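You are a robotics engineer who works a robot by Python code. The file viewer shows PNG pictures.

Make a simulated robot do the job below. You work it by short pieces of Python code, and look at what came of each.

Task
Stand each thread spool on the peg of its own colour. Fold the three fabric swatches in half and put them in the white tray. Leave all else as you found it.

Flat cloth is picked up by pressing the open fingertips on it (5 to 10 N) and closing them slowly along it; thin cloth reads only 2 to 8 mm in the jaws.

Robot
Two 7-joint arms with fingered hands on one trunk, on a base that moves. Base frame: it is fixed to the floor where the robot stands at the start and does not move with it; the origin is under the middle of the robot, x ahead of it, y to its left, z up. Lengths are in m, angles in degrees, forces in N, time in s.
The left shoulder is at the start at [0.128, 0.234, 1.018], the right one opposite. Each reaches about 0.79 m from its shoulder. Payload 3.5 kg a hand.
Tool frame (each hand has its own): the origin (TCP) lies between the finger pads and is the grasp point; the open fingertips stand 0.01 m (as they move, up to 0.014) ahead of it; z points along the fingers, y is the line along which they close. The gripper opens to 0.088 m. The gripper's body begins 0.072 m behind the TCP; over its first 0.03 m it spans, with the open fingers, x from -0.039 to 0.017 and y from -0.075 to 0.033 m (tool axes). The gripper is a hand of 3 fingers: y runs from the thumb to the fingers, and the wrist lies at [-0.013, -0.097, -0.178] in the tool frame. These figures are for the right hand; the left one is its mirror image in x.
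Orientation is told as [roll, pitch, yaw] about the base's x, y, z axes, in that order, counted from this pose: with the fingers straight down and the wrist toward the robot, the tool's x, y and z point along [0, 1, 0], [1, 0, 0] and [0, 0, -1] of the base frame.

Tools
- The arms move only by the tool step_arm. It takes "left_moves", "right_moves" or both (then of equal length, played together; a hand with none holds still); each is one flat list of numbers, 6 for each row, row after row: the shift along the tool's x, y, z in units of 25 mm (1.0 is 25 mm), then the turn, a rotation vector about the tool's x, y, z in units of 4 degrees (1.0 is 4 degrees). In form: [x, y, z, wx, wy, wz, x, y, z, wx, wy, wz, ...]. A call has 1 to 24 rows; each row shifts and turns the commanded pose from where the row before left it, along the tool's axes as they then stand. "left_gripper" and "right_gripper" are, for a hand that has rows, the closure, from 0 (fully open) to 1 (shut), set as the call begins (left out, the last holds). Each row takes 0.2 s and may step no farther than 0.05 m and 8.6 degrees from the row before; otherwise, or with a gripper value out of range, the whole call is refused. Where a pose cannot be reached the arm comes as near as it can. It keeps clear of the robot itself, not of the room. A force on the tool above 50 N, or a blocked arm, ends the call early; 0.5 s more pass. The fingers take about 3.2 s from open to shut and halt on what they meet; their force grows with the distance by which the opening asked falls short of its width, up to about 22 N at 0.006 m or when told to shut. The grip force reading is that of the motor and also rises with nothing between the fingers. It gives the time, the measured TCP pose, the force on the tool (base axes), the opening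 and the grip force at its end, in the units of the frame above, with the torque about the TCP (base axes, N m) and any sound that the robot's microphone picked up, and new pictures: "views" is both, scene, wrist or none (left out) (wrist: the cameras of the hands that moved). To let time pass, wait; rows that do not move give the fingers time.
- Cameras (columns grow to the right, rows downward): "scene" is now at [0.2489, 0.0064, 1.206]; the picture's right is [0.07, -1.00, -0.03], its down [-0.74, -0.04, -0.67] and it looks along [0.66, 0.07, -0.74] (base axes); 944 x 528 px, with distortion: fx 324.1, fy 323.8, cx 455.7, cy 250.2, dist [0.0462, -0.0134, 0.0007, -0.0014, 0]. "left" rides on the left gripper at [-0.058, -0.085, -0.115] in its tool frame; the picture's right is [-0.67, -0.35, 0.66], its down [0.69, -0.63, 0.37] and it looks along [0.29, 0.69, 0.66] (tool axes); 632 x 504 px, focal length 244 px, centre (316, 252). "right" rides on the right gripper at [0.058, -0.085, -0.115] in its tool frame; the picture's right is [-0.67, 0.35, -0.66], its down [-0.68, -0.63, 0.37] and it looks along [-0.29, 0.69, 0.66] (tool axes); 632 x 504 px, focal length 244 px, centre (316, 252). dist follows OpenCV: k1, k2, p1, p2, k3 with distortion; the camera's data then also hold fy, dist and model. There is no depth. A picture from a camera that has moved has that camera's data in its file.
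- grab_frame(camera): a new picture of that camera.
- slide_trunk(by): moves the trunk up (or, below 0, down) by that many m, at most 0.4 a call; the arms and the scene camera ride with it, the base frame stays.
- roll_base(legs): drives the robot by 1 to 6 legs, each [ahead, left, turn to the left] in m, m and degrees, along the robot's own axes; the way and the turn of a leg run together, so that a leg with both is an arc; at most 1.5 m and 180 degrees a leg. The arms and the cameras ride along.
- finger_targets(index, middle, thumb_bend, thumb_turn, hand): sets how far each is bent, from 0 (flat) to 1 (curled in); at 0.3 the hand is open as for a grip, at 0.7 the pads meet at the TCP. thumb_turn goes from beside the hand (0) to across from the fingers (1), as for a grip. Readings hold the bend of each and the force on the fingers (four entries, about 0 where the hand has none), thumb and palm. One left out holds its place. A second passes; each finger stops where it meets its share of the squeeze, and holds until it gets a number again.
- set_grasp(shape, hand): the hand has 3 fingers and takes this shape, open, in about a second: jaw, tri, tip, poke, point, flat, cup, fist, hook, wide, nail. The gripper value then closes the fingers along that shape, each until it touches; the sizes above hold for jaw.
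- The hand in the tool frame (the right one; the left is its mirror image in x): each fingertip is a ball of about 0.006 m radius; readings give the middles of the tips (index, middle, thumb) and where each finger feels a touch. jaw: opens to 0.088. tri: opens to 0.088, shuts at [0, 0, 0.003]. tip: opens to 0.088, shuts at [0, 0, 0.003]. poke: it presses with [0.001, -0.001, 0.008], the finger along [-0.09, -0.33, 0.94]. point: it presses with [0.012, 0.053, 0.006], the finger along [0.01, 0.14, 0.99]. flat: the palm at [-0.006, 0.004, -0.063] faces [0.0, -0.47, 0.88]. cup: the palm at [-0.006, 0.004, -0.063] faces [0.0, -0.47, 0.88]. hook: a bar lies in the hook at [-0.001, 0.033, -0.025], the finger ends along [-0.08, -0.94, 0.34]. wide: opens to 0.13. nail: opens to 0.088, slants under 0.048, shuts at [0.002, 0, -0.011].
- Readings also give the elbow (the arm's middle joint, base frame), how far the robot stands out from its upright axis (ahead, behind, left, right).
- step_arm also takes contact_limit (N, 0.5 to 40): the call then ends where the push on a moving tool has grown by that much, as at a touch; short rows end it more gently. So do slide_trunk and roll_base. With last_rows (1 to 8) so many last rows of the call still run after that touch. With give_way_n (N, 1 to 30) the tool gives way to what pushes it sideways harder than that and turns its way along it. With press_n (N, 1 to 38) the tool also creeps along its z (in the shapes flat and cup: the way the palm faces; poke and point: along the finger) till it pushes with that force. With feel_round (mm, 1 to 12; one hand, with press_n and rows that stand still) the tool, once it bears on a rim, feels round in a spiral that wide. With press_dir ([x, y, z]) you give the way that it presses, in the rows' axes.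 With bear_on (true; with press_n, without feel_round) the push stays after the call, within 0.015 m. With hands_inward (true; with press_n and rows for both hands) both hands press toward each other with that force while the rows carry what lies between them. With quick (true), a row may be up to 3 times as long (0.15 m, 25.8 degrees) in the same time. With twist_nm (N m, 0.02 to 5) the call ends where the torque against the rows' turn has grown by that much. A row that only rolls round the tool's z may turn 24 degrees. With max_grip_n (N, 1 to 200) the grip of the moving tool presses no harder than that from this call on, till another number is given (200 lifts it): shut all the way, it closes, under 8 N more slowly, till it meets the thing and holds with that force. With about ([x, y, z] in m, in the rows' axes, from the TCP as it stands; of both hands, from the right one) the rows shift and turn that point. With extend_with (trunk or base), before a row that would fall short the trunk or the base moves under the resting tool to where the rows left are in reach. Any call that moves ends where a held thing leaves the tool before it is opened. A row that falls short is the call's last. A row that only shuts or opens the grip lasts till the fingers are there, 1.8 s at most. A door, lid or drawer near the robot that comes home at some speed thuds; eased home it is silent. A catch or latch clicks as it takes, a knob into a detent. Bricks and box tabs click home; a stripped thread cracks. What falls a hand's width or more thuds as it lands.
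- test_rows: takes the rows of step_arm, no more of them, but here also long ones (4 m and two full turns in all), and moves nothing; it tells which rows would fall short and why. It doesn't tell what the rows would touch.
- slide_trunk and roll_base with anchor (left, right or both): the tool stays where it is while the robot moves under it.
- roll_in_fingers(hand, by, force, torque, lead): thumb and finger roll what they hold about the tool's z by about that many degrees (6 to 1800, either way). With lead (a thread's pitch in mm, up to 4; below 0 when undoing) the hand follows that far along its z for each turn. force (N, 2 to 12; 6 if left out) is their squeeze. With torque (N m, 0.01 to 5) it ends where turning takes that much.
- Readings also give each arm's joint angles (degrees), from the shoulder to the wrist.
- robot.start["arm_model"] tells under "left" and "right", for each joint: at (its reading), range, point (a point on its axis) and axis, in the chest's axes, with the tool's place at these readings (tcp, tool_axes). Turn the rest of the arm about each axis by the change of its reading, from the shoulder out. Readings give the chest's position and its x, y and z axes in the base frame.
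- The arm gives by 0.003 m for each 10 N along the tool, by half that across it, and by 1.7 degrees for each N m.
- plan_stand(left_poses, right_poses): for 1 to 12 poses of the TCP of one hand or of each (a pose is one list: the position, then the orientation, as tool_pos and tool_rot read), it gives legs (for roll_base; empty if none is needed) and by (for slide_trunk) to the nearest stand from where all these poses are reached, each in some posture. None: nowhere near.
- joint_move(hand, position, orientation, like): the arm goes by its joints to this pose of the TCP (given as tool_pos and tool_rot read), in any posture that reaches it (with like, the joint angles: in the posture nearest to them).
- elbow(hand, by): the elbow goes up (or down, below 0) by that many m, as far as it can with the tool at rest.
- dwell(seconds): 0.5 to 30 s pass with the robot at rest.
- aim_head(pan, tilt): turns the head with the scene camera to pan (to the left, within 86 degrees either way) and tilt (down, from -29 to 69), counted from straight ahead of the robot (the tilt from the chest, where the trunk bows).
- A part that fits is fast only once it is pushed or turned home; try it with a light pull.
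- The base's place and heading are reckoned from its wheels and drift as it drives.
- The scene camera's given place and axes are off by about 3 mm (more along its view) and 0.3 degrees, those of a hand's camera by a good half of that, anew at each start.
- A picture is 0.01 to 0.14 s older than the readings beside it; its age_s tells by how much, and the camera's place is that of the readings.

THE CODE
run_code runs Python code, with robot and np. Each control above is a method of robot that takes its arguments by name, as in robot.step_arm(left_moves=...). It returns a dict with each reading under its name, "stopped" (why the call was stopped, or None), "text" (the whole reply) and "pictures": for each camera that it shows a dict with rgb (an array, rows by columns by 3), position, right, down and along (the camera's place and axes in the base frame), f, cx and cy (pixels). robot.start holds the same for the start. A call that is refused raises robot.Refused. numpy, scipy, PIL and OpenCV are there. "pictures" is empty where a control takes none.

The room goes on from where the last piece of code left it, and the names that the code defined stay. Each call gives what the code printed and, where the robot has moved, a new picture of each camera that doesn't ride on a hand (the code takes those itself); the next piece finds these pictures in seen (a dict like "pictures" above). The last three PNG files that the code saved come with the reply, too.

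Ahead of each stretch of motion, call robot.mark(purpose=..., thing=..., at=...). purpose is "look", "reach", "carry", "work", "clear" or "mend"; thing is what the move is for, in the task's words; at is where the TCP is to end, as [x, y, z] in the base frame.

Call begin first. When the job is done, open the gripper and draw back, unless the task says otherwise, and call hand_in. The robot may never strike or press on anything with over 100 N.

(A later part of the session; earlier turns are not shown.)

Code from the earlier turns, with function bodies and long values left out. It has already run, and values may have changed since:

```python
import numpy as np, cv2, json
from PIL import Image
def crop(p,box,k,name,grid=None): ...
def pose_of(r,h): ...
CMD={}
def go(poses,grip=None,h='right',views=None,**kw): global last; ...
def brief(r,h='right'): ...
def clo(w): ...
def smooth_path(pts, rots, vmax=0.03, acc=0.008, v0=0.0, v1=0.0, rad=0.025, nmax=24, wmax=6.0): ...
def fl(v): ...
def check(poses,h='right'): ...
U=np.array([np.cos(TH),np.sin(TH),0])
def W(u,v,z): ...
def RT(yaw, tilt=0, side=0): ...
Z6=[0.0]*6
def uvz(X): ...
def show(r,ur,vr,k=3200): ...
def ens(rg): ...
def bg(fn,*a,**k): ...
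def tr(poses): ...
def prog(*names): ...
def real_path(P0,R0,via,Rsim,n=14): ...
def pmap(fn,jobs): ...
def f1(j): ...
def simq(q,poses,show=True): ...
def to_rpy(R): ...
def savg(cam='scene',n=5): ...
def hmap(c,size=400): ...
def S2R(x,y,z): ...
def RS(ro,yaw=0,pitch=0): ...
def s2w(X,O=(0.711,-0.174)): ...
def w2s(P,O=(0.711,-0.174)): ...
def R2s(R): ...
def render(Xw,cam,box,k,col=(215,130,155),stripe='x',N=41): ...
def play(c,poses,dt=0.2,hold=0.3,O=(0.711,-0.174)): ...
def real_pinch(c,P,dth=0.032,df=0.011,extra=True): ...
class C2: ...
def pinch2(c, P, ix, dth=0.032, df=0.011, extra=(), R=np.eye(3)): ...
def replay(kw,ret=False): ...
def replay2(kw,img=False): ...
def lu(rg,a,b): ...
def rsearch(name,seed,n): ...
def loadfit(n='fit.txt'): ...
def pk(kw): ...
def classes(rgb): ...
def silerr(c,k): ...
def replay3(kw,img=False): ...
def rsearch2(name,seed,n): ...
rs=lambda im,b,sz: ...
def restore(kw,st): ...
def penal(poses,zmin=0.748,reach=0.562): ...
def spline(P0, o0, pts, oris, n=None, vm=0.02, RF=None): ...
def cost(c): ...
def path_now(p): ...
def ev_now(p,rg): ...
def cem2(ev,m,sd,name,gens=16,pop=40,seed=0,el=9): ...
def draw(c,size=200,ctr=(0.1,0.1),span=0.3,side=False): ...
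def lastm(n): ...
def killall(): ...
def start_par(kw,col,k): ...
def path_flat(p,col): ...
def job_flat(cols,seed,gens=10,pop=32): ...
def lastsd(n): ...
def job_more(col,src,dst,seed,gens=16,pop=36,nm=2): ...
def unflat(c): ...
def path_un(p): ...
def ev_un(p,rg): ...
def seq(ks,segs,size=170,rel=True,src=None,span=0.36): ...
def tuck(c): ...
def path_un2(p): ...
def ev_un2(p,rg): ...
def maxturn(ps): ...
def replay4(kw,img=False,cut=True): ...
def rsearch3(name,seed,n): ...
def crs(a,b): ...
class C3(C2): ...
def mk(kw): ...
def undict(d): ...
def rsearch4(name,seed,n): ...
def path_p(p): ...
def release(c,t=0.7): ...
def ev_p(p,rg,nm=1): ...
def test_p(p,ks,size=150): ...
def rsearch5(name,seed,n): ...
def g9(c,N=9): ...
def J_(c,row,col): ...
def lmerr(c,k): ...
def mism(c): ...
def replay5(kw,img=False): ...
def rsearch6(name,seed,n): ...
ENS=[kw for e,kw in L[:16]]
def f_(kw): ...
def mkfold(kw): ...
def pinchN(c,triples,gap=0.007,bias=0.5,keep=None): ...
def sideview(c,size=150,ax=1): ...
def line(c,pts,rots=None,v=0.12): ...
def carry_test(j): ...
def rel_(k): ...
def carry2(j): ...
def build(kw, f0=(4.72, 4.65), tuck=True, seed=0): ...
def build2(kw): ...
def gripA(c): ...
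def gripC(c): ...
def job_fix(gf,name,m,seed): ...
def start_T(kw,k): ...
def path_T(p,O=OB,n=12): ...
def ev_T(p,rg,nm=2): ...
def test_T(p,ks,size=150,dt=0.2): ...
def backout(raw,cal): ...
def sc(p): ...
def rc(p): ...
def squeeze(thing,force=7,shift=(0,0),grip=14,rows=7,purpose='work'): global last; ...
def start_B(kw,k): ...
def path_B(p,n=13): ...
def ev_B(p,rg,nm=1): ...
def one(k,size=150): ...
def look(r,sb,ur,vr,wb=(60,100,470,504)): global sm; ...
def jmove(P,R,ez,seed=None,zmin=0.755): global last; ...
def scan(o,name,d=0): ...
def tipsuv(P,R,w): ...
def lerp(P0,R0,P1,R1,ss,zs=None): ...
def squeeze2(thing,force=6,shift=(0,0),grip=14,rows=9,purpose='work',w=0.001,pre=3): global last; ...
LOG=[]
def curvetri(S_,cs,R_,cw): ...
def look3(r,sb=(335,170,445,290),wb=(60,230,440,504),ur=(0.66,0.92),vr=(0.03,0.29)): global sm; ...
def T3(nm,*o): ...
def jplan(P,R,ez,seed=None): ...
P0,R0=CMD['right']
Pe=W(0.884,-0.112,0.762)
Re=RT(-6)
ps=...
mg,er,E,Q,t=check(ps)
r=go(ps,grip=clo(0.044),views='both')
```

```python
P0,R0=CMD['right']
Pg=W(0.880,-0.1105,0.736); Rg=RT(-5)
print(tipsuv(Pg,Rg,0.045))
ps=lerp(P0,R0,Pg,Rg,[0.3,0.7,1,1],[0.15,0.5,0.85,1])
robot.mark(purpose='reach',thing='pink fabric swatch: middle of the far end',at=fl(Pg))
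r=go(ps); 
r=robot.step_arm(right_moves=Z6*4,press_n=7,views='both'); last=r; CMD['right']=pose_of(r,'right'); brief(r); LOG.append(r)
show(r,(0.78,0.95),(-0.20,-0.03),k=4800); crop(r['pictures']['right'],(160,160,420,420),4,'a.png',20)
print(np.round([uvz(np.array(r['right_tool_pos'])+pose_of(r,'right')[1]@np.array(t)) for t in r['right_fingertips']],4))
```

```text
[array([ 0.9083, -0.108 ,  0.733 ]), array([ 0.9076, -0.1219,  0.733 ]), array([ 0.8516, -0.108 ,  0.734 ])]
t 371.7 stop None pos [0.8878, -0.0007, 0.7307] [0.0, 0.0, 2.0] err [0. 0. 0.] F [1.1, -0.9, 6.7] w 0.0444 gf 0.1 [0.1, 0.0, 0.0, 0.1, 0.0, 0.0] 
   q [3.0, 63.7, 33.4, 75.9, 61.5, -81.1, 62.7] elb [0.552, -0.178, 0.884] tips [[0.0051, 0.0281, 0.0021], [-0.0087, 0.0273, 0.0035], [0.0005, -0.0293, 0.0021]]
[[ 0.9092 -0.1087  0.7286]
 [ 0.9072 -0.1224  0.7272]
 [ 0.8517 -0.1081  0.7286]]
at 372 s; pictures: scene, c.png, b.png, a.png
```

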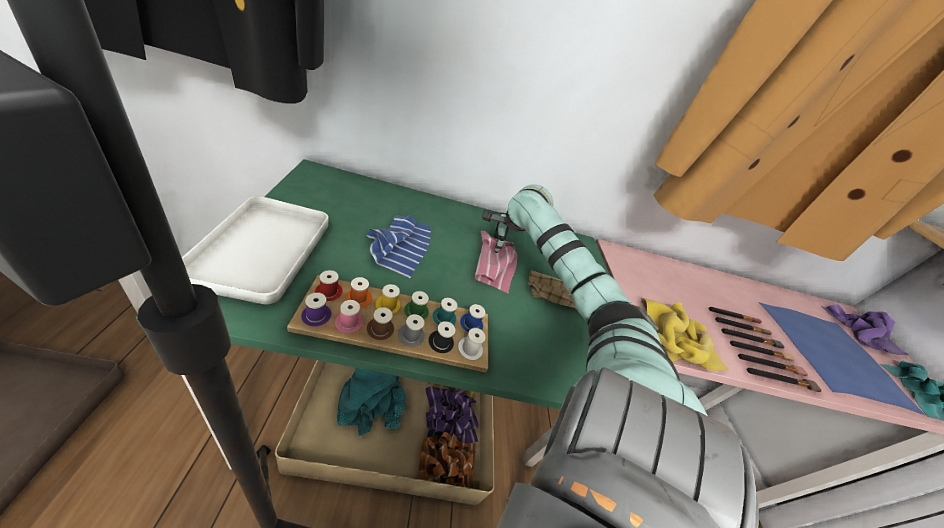

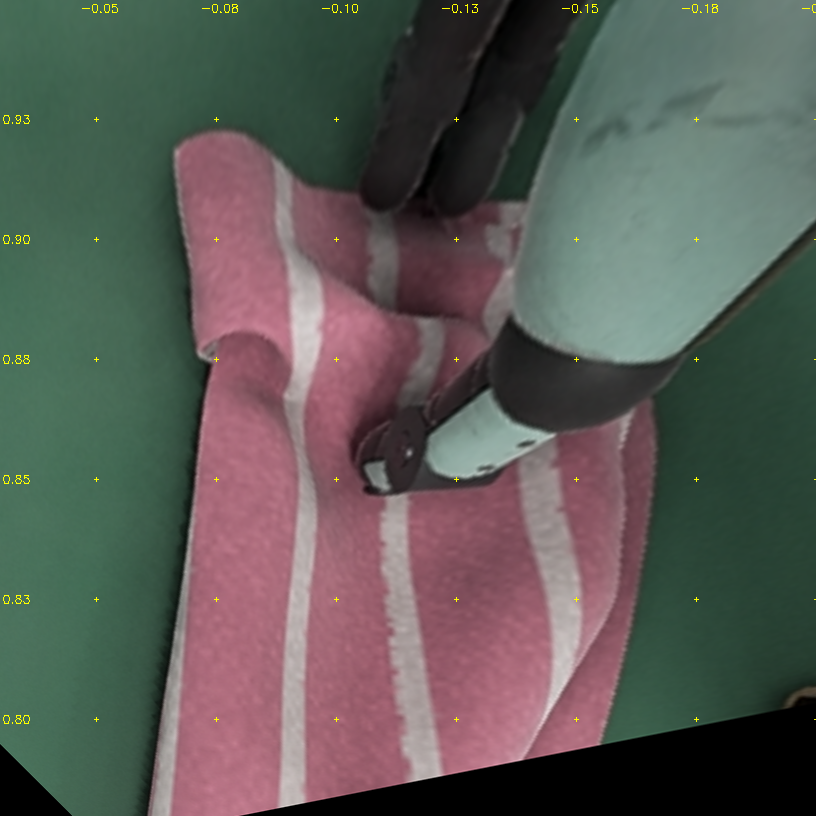

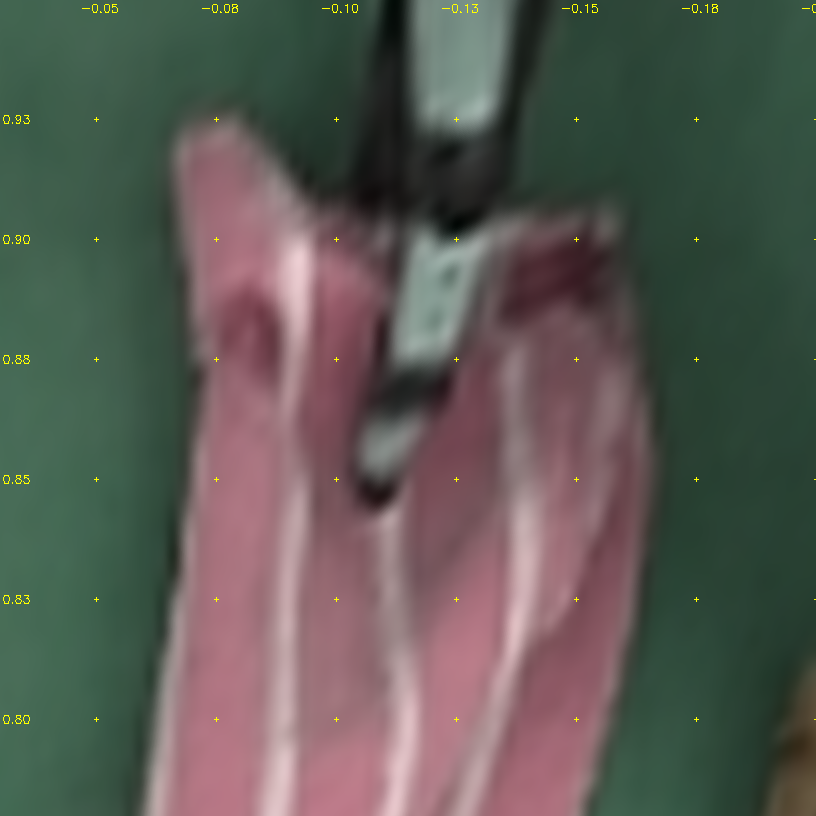

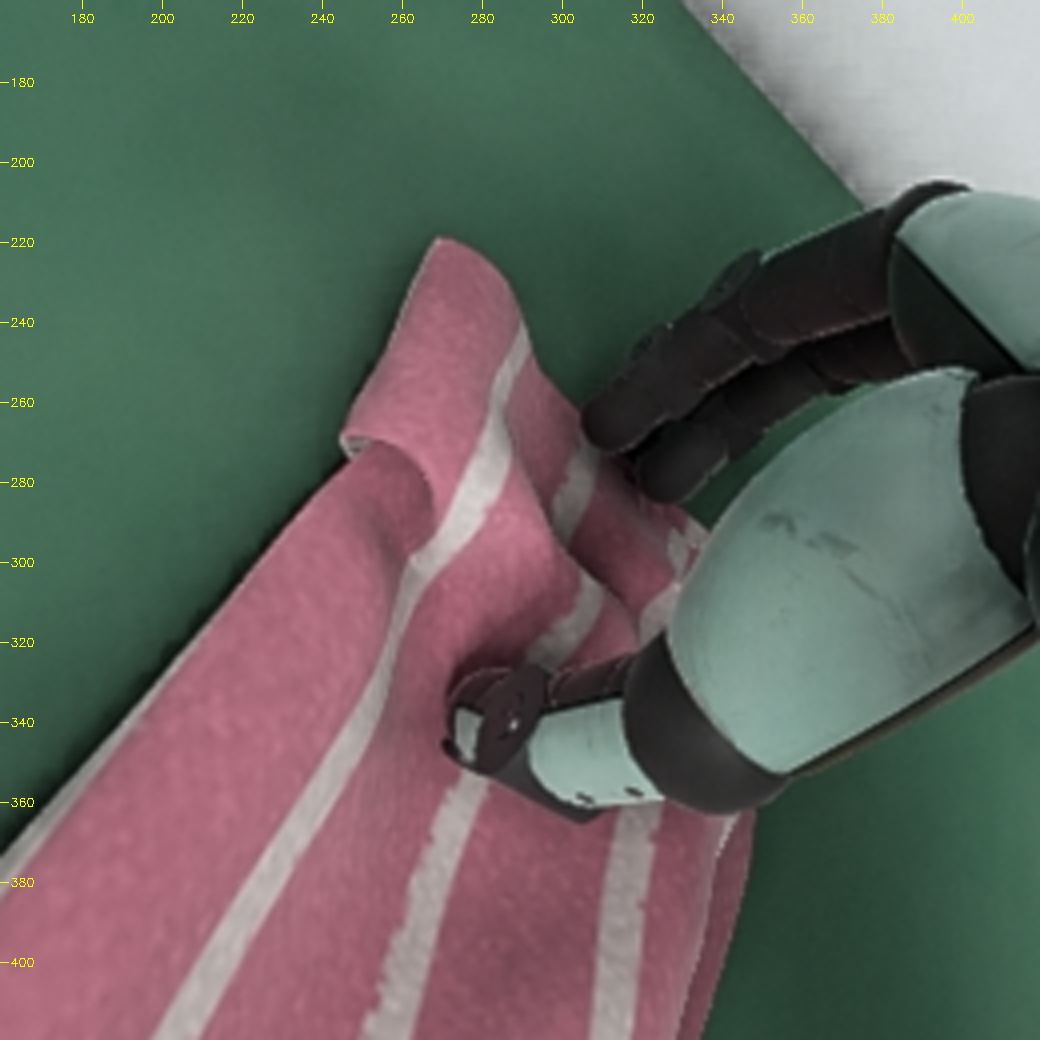

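```python
P0,R0=CMD['right']; Pe=P0+R0@np.array([0,-0.012,0])
robot.mark(purpose='work',thing='pinch both layers of the pink fabric swatch',at=fl(Pe))
r=robot.step_arm(right_moves=[0,-0.0015/0.025,0,0,0,0]*8+Z6*3,press_n=7,right_gripper=1.0,max_grip_n=17,views='both'); last=r
CMD['right']=(pose_of(r,'right')[0]-[0,0,0.003],Rg); brief(r); LOG.append(r)
show(r,(0.78,0.95),(-0.20,-0.03),k=4800); crop(r['pictures']['right'],(160,160,420,420),4,'a.png',20);
```

```text
t 374.4 stop None pos [0.8759, -0.0004, 0.7303] [0.0, 0.0, 2.1] err [0. 0. 3.] F [0.8, -0.5, 4.6] w 0.0108 gf 17.1 [0.0, 0.0, 0.1, 0.1, 0.0, 0.0] 
   q [0.7, 62.7, 34.4, 80.0, 61.6, -82.6, 65.1] elb [0.546, -0.187, 0.881] tips [[0.0055, 0.0153, 0.0015], [-0.0092, 0.0077, 0.0028], [-0.0002, -0.0044, 0.0008]]
at 375 s; pictures: scene, c.png, b.png, a.png
```

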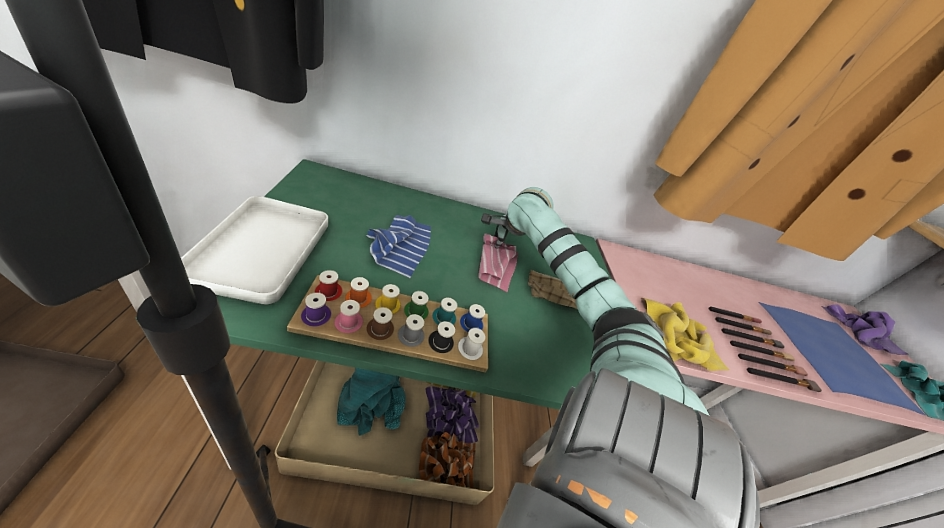

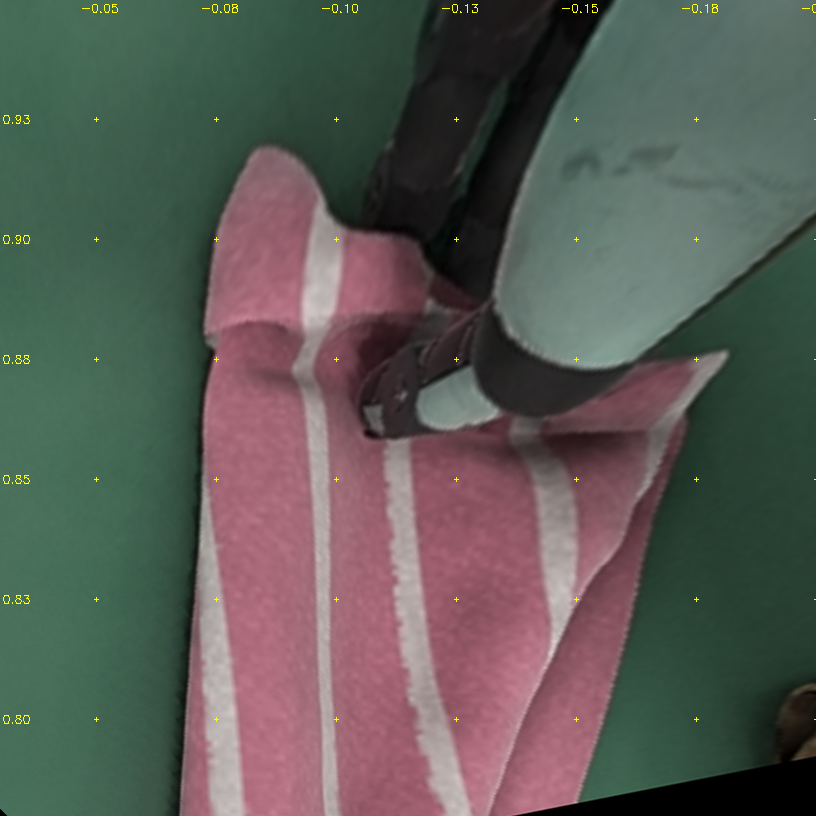

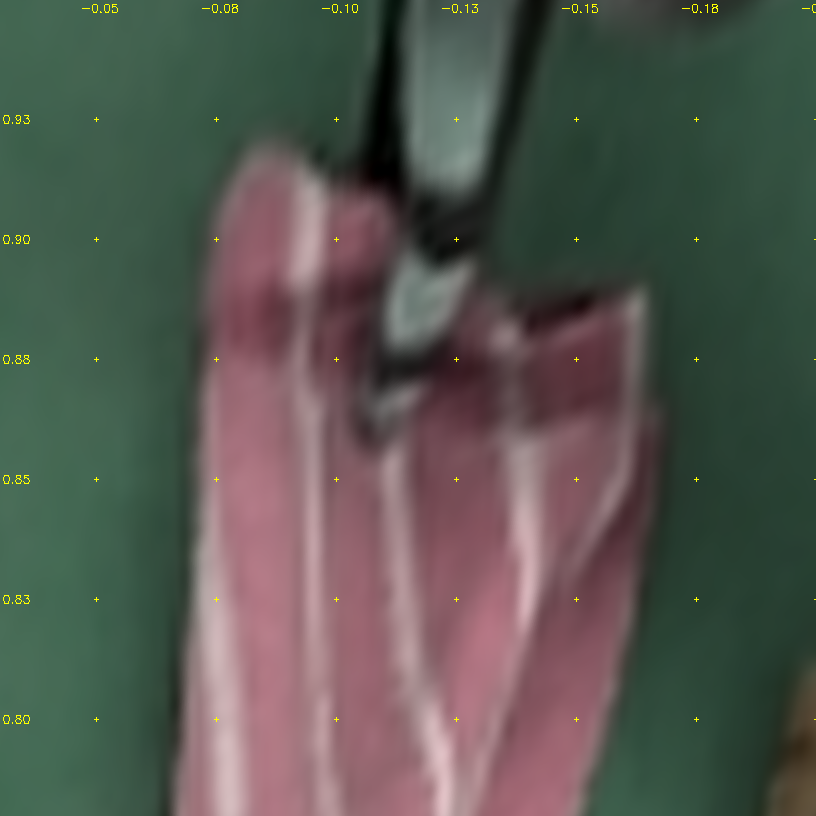

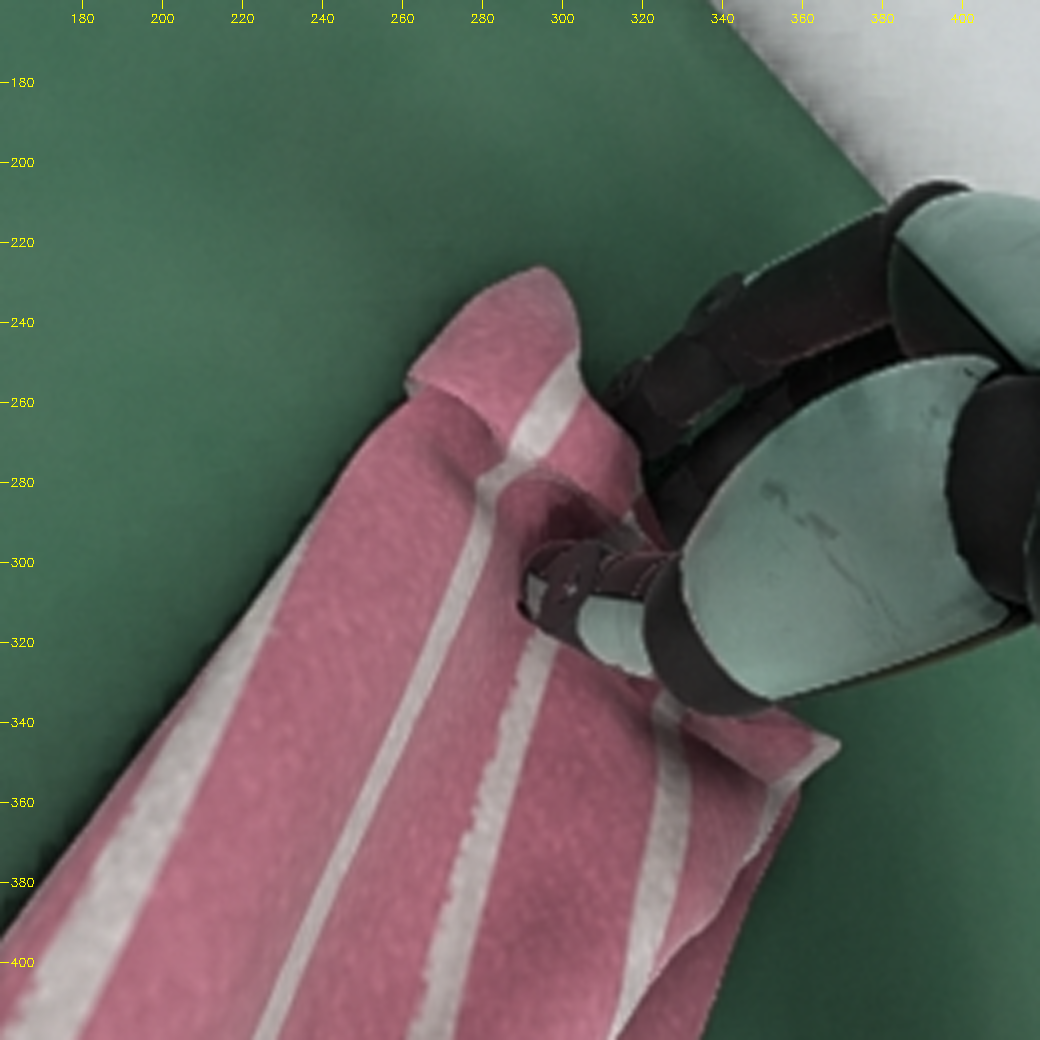

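```python
P0,R0=CMD['right']; print(uvz(P0))
Pe=W(0.845,-0.106,0.80); Re=RT(-5)
ps=smooth_path([P0,W(0.864,-0.109,0.76),Pe],[(0,R0),(1,Re)],vmax=0.012,acc=0.003)
mg,er,E,Q,t=check(ps); print(len(ps),mg,er,E[-1],Q[-1],t)
robot.mark(purpose='carry',thing='folded pink fabric swatch to the white tray',at=fl(W(0.70,0.372,0.745)))
r=go(ps,views='both'); brief(r); LOG.append(r)
look3(r,sb=(455,200,555,300),wb=(100,150,480,504),ur=(0.69,0.95),vr=(-0.24,0.02))
```

```text
[ 0.869  -0.1095  0.7273]
11 53.89494744736217 1.0531307699715805e-07 [ 0.5477 -0.205   0.9083] [ -5.0157  66.6081  42.7611  90.1051  71.3853 -96.1888  73.0233] every row is in reach
t 377.3 stop None pos [0.8524, -0.0004, 0.7995] [0.0, 0.0, 2.0] err [ 0.8 -0.5 -0.5] F [-1.3, -1.0, -2.2] w 0.0043 gf 16.9 [0.0, 0.0, 0.1, 0.1, 0.0, 0.0] 
   q [-5.3, 66.3, 43.2, 90.4, 71.2, -96.0, 73.0] elb [0.547, -0.206, 0.907] tips [[0.0045, 0.0118, 0.0019], [-0.0082, 0.0084, 0.0033], [0.0019, -0.0022, 0.0012]]
at 377 s; pictures: scene, b.png, a.png, c.png
```

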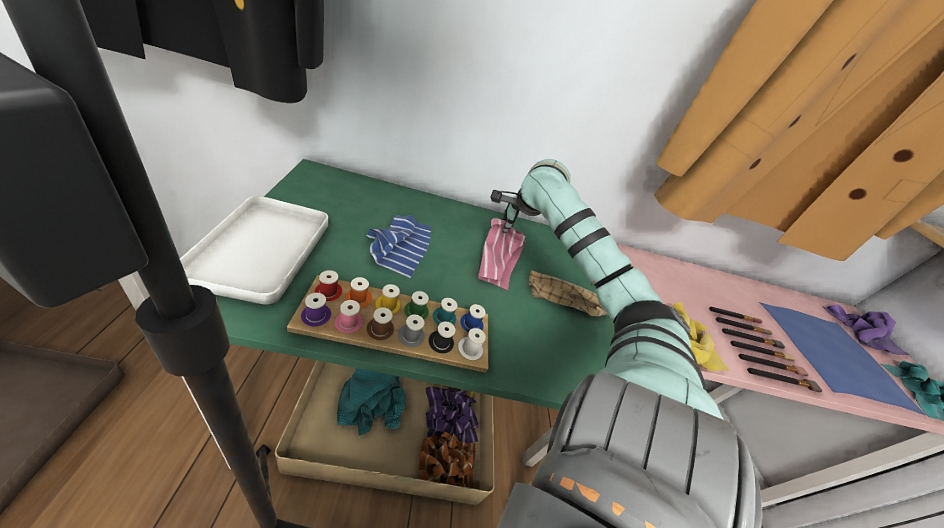

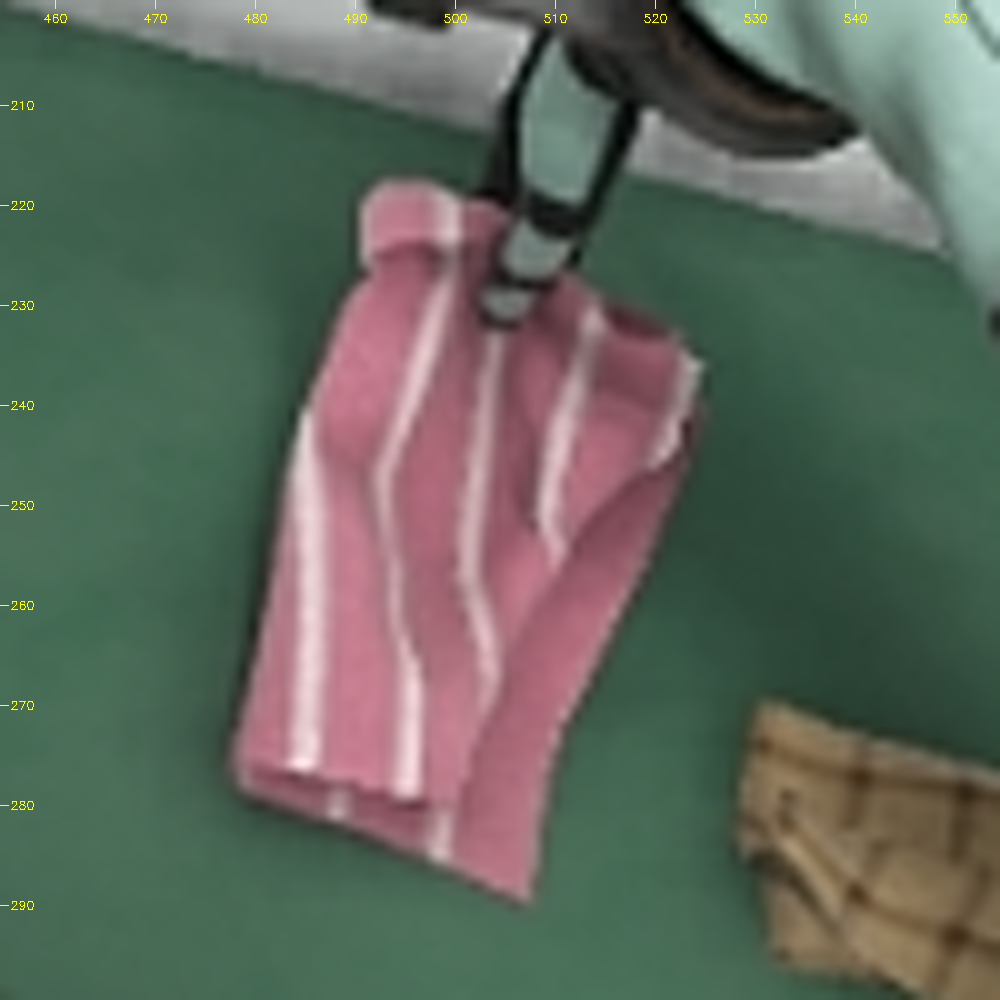

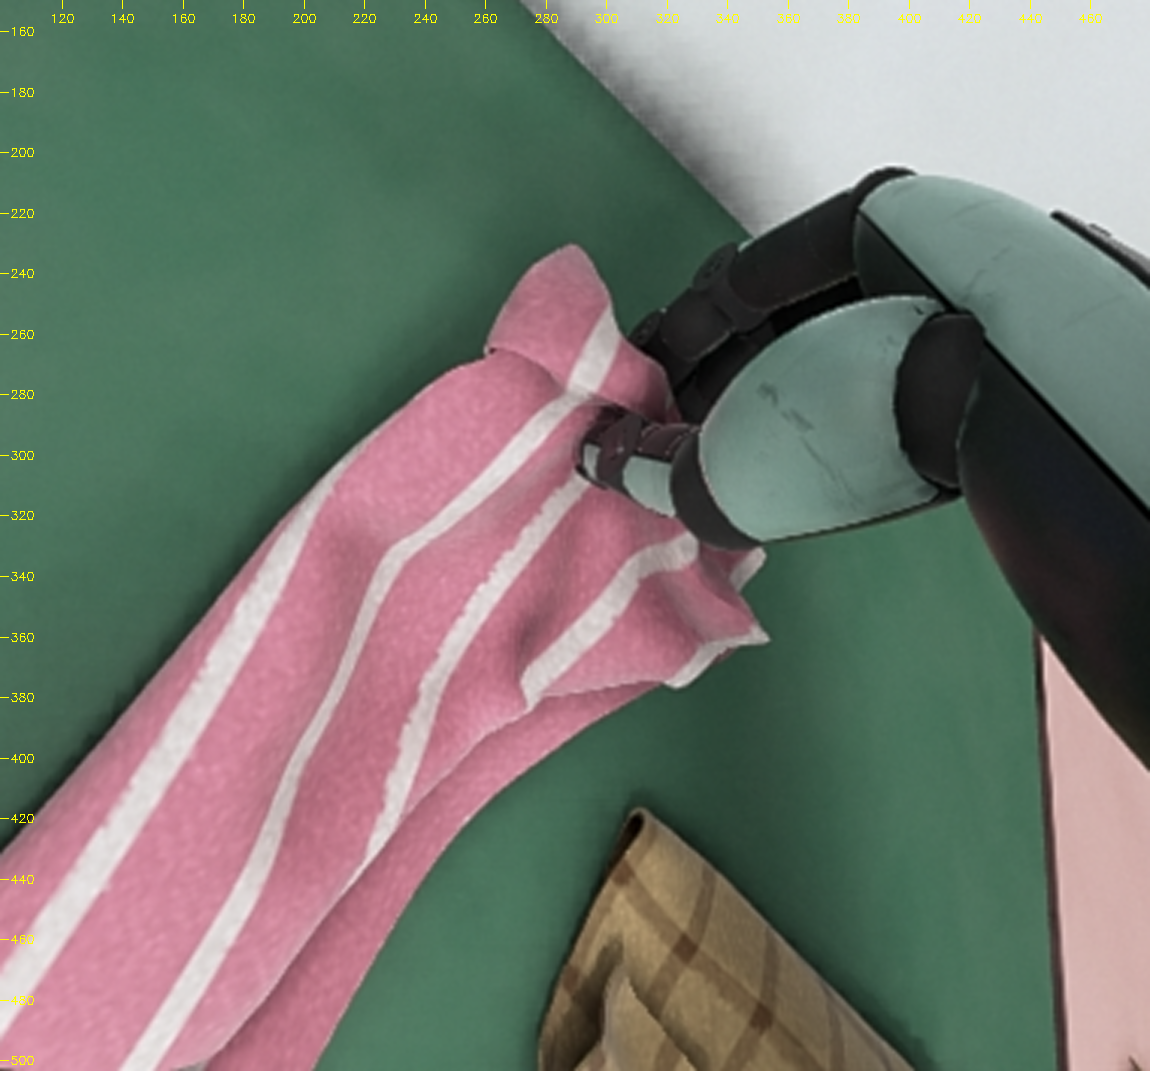

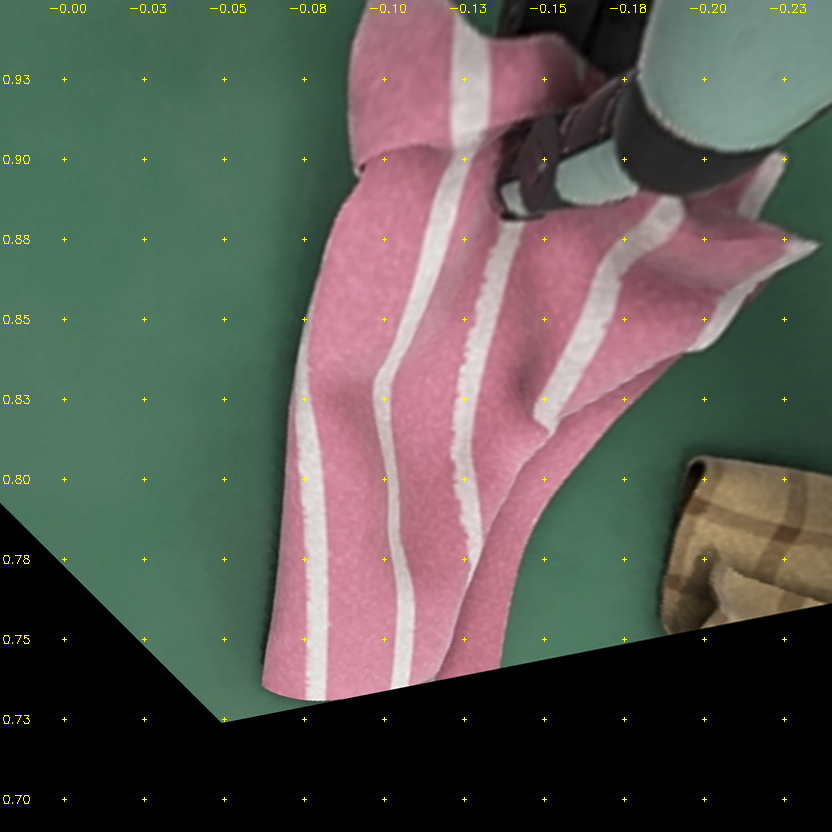

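```python
P0,R0=CMD['right']
Pe=W(0.775,-0.085,0.935); Re=RT(-3)
ps=smooth_path([P0,W(0.80,-0.10,0.865),Pe],[(0,R0),(1,Re)],vmax=0.018,acc=0.004,rad=0.05)
mg,er,E,Q,t=check(ps); print(len(ps),mg,er,E[-1],Q[-1],t)
assert mg>8 and Q[:,1].max()<85
r=go(ps,views='both'); brief(r); LOG.append(r)
sm=savg(); crop(sm,(430,150,570,310),6.5,'b.png',10); crop(r['pictures']['right'],(100,150,480,504),3,'a.png',20);
```

```text
13 38.26518402815947 1.5008535204708245e-07 [ 0.554  -0.2258  0.9758] [ -17.4459   76.3345   63.5426  105.7348   98.1614 -121.9826   92.7552] every row is in reach
t 380.2 stop None pos [0.7803, 0.0113, 0.9344] [0.0, 0.4, 4.0] err [ 0.7 -0.9 -0.6] F [1.4, 0.2, -0.7] w 0.0043 gf 17.3 [0.0, 0.0, 0.0, 0.0, 0.0, 0.0] 
   q [-18.3, 76.3, 63.9, 105.6, 98.2, -121.2, 92.5] elb [0.553, -0.227, 0.977] tips [[0.0045, 0.0118, 0.0019], [-0.0082, 0.0084, 0.0033], [0.0019, -0.0022, 0.0012]]
at 381 s; pictures: scene, b.png, a.png
```

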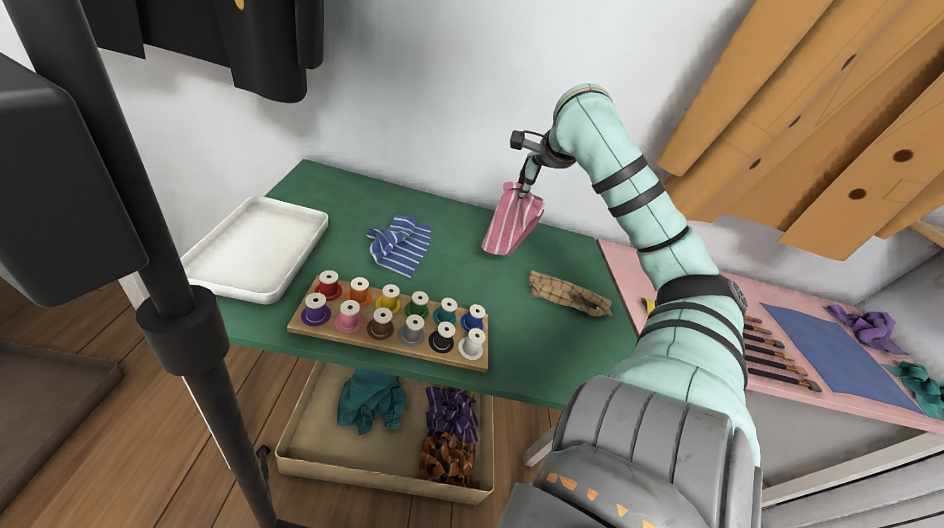

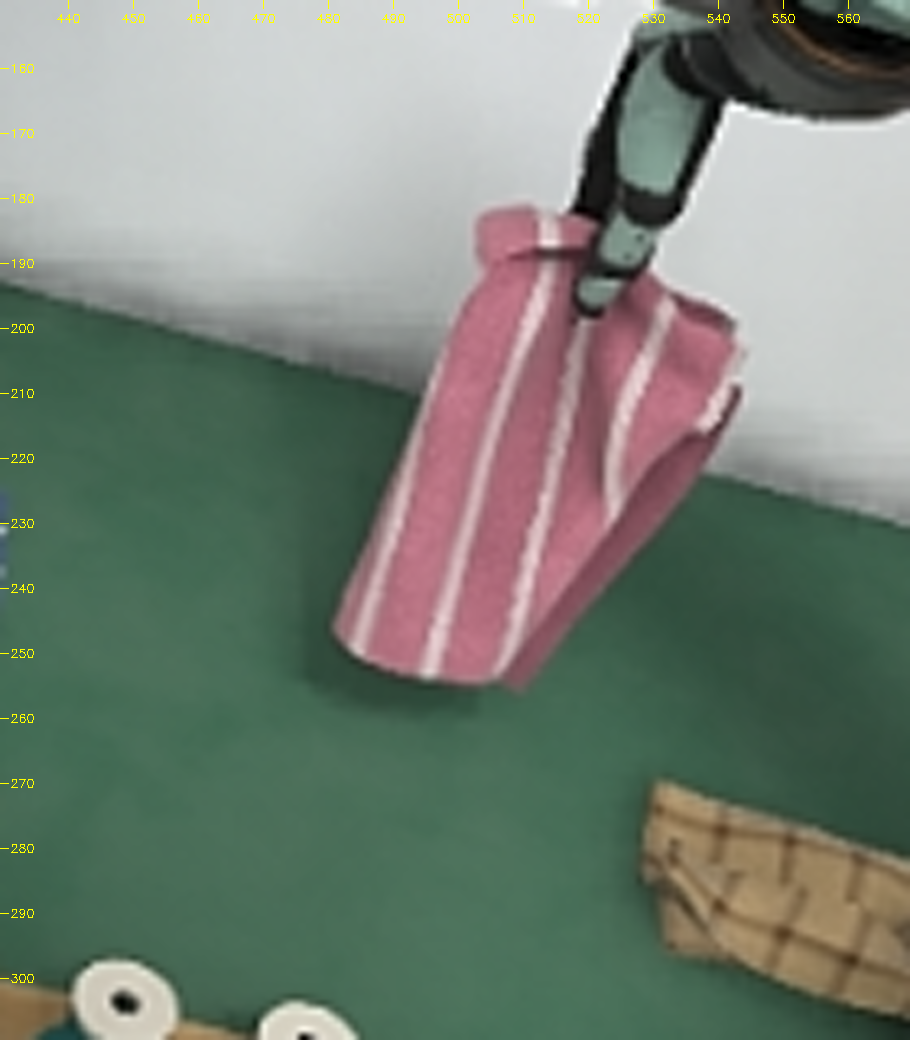

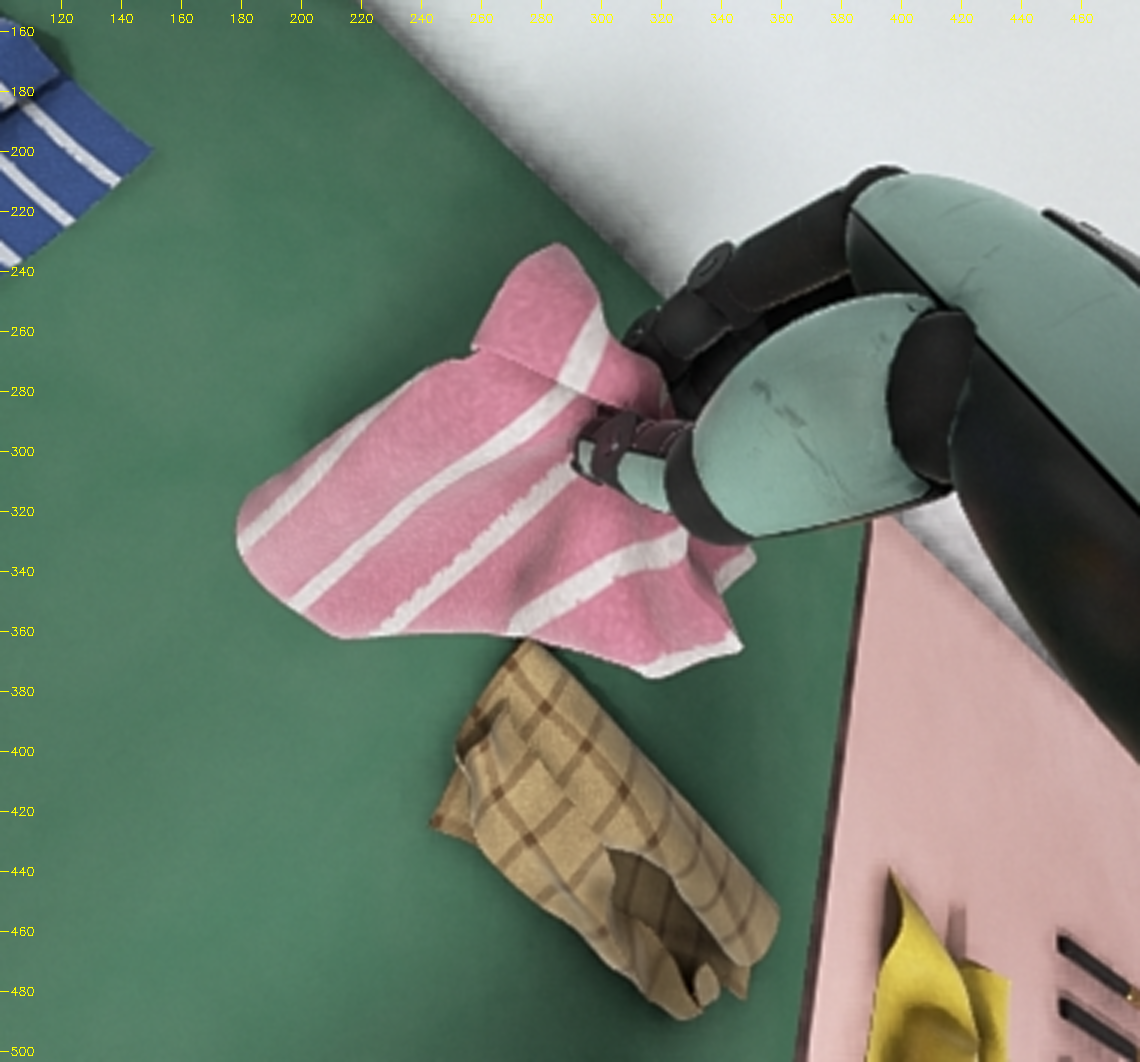

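```python
wm=savg('right',3); S_=sc(sm); R_=rc(wm)
T3('s4 end',(S_,(484.5,250)),(R_,(181,333)))
T3('s5 end',(S_,(495.5,253.5)),(R_,(198,353)))
T3('s6 end',(S_,(506.5,253)),(R_,(226,360)))
T3('s7 end',(S_,(523.8,229.5)),(R_,(271,359)))
T3('s8 end',(S_,(537.5,215.5)),(R_,(315,374)))
T3('corner',(S_,(544,203.5)),(R_,(347,365)))
T3('s5 top',(S_,(513.8,189)),(R_,(290,280)))
print(curvetri(S_,[(513.8,189),(511,200),(506,214),(501,232),(495.5,253.5)],R_,[(290,280),(272,294),(250,308),(228,325),(212,340),(198,353)]).round(3))
print(curvetri(S_,[(519.5,199),(516,213),(512,232),(509,246),(506.5,253)],R_,[(289,304),(272,319),(255,335),(240,348),(226,360)]).round(3))
# a wide view from the left hand's camera costs no motion
lp=savg('left',3); crop(lp,(0,0,632,504),1.8,'a.png',50);
```

```text
s4 end [ 0.758  -0.0579  0.7877] [0.4 1.1]
s5 end [ 0.7503 -0.0812  0.792 ] [0.3 0.6]
s6 end [ 0.7567 -0.106   0.7961] [0.7 1.6]
s7 end [ 0.7575 -0.1161  0.8655] [0.2 0.4]
s8 end [ 0.7496 -0.1261  0.9107] [0.9 2.3]
corner [ 0.7552 -0.1282  0.9362] [0.7 2. ]
s5 top [ 0.7756 -0.068   0.9376] [0.6 1.8]
[[ 0.776 -0.068  0.938  3.1  ]
 [ 0.765 -0.066  0.932  0.   ]
 [ 0.766 -0.07   0.897  0.   ]
 [ 0.76  -0.072  0.865  0.   ]
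 [ 0.751 -0.072  0.847  0.   ]
 [ 0.743 -0.074  0.824  0.   ]]
[[ 0.779 -0.088  0.912  0.1  ]
 [ 0.772 -0.09   0.893  0.1  ]
 [ 0.764 -0.093  0.869  0.   ]
 [ 0.759 -0.098  0.84   0.   ]
 [ 0.753 -0.102  0.813  0.   ]]
at 381 s; pictures: a.png
```

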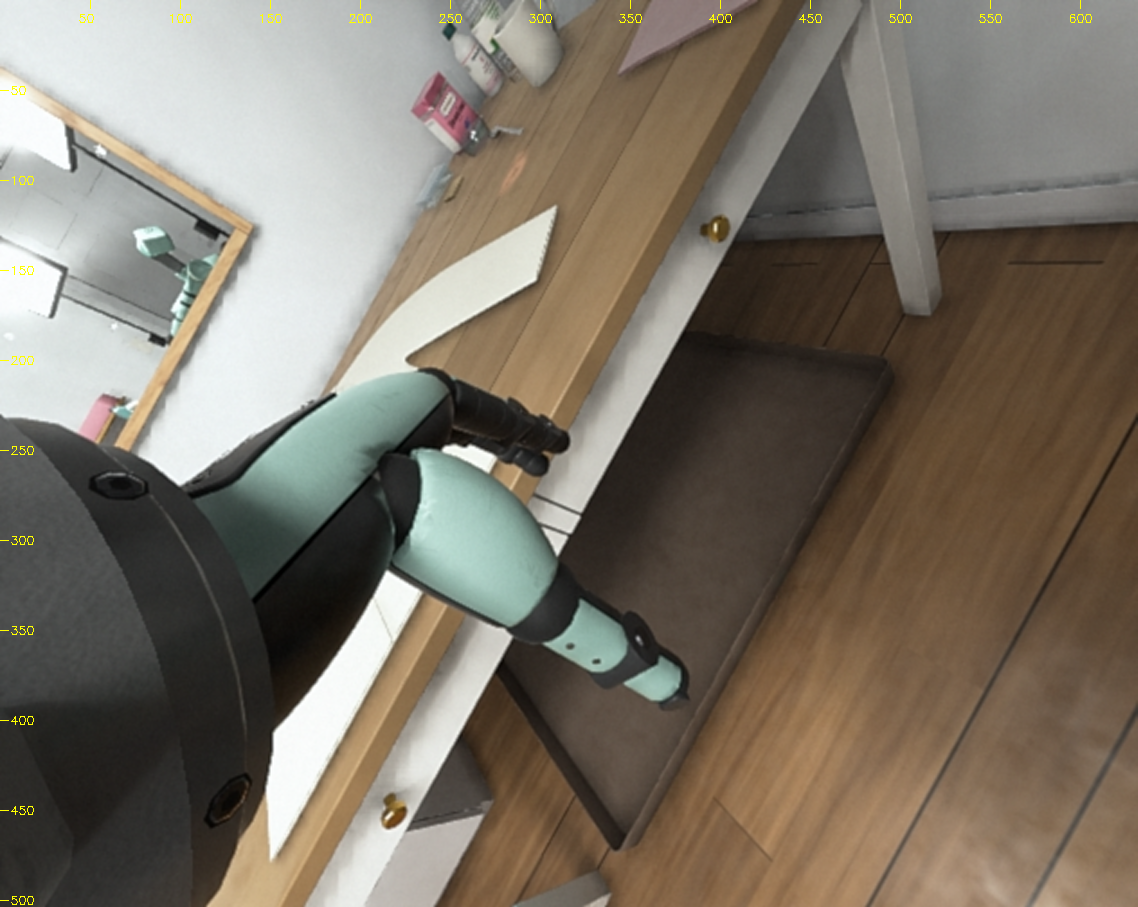

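```python
import time
def view(c,ax,size=200,span=0.26):
    X=c.x-c.x.mean(0); im=np.zeros((size,size,3),np.uint8); im[:]=(62,110,80)
    M={'front':np.array([[-1,0,0],[0,0,-1],[0,-1,0]]),'right':np.array([[0,1,0],[0,0,-1],[-1,0,0]]),'below':np.array([[-1,0,0],[0,-1,0],[0,0,-1]]),'top':np.array([[-1,0,0],[0,-1,0],[0,0,1]])}[ax]
    Y=X@M.T; p=(Y[:,:2]/span+0.5)*size
    nr=np.cross(X[c.T[:,1]]-X[c.T[:,0]],X[c.T[:,2]]-X[c.T[:,0]]); nr/=np.linalg.norm(nr,axis=1,keepdims=True); nz=nr@M[2]
    for t in np.argsort(Y[:,2][c.T].mean(1)):
        col=np.array((228,198,150) if nz[t]>0 else (150,175,235))*(0.5+0.5*abs(nz[t])); q=(p[c.T[t]]*4).astype(np.int32)
        cv2.fillConvexPoly(im,q,tuple(map(int,col)),shift=2); cv2.polylines(im,[q],True,tuple(map(int,col*0.6)),1,shift=2)
    n=c.n
    for k in (0,n-1,n*n-n,n*n-1): cv2.circle(im,tuple(p[k].astype(int)),3,(255,0,0) if k>n else (255,255,0),-1)
    return im
def mktuck(kw,w0=0.055,y1=0.135):
    c=mk(kw); n=c.n; X=c.x.copy(); x,y=X[:,0].copy(),X[:,1].copy(); top=x>0.1+1e-3
    X[top,0]=0.2-x[top]; X[top,2]=0.018; X[abs(x-0.1)<1e-3,2]=0.008; X[abs(x-0.1)<1e-3,0]-=0.004
    nn=np.array([y1,w0]); nn/=np.linalg.norm(nn); d=(X[:,:2]-[w0,0])@nn; tk=top&(d<-0.002)
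    X[tk,:2]-=2*np.outer(d[tk]+0.003,nn); X[tk,2]=0.007
    c.x=X; c.hinge(); big=abs(c.th0)>2.3; sg=np.sign(np.median(c.th0[abs(c.th0)>1.5])); c.th0=np.where(big,sg*abs(c.th0),c.th0)
    d=c.damp; c.damp=60; c.settle(0.3); c.damp=15; c.settle(0.4); c.damp=d; return c
def hang(c):
    n=c.n; iq=(n-1)//4; ix=[iq*n+n-1,iq*n+n-2,(n-1-iq)*n+n-1,(n-1-iq)*n+n-2]
    c.P=c.x[ix].mean(0); c.R=np.eye(3); c.keep(ix); l=c.loc.copy()
    l2=np.array([[0,0.002,c.h*0.5],[0,0.002,-c.h*0.5],[0,-0.002,c.h*0.5],[0,-0.002,-c.h*0.5]])
    c.move(c.P+[0,-0.005,0.015],t=0.4,loc=0.5*(l+l2)*1.3); c.move(c.P+[0,-0.005,0.01],t=0.3,loc=l2)
    c.move(c.P+[0,-0.06,0.10],t=1.0); c.move(c.P+[0,-0.04,0.10],t=1.0); c.move(c.P,t=0.6); return c
t0=time.time(); ims=[]; HS_=[]
for k in (0,3,5):
    kw=dict(ENS[k]); kw['muc']=4.0
    c=mktuck(kw); a=view(c,'top'); hang(c); HS_.append(c)
    ims.append(np.hstack([a,view(c,'front'),view(c,'right'),view(c,'below')])); print(k,time.time()-t0,np.linalg.norm(c.x[0]-c.x[72]))
Image.fromarray(np.vstack(ims)).save('a.png')
```

```text
0 1.8920295238494873 0.011423208833538506
3 3.6517550945281982 0.028836594686765107
5 5.460967063903809 0.003921297528845534
at 381 s; pictures: a.png
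```

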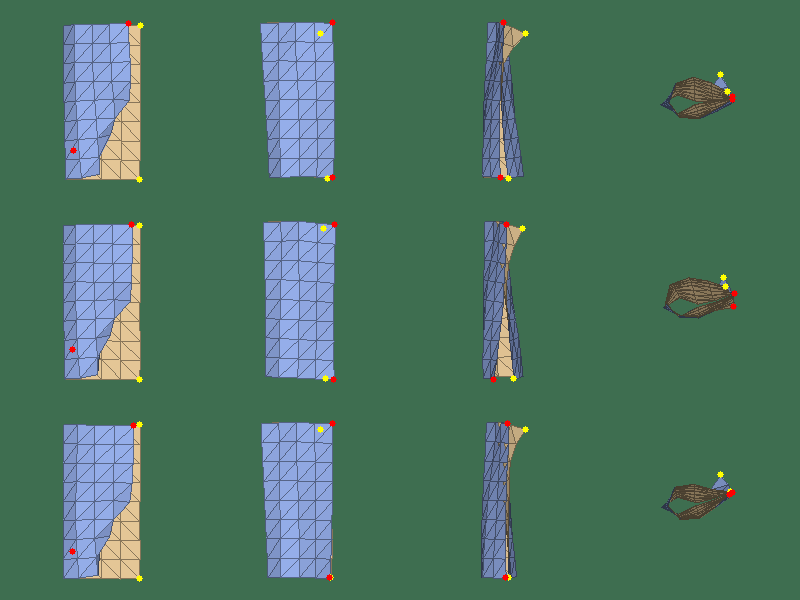

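```python
P0,R0=CMD['right']
ps=[(P0+U*d,R0) for d in (0.045,-0.04,0.045,-0.04,0.0,0.0,0.0)]
mg,er,E,Q,t=check(ps) if False else (0,0,0,0,0)
robot.mark(purpose='mend',thing='shake the tucked corner out of the pink fabric swatch',at=fl(P0))
r=go(ps,quick=True,views='both'); brief(r); LOG.append(r)
sm=savg(); crop(sm,(430,150,570,310),6.5,'b.png',10); crop(savg('right',2),(100,150,480,504),3,'a.png',20);
```

```text
t 382.5 stop None pos [0.7797, 0.0115, 0.9349] [-0.1, 0.2, 4.1] err [ 0.1 -0.7 -0.1] F [0.9, -0.6, -0.2] w 0.0043 gf 17.3 [0.0, 0.1, 0.1, 0.0, 0.0, 0.0] 
   q [-16.8, 75.8, 63.2, 105.9, 97.9, -122.3, 92.8] elb [0.553, -0.225, 0.974] tips [[0.0045, 0.0118, 0.0019], [-0.0082, 0.0084, 0.0033], [0.0019, -0.0022, 0.0012]]
at 385 s; pictures: scene, b.png, a.png
```

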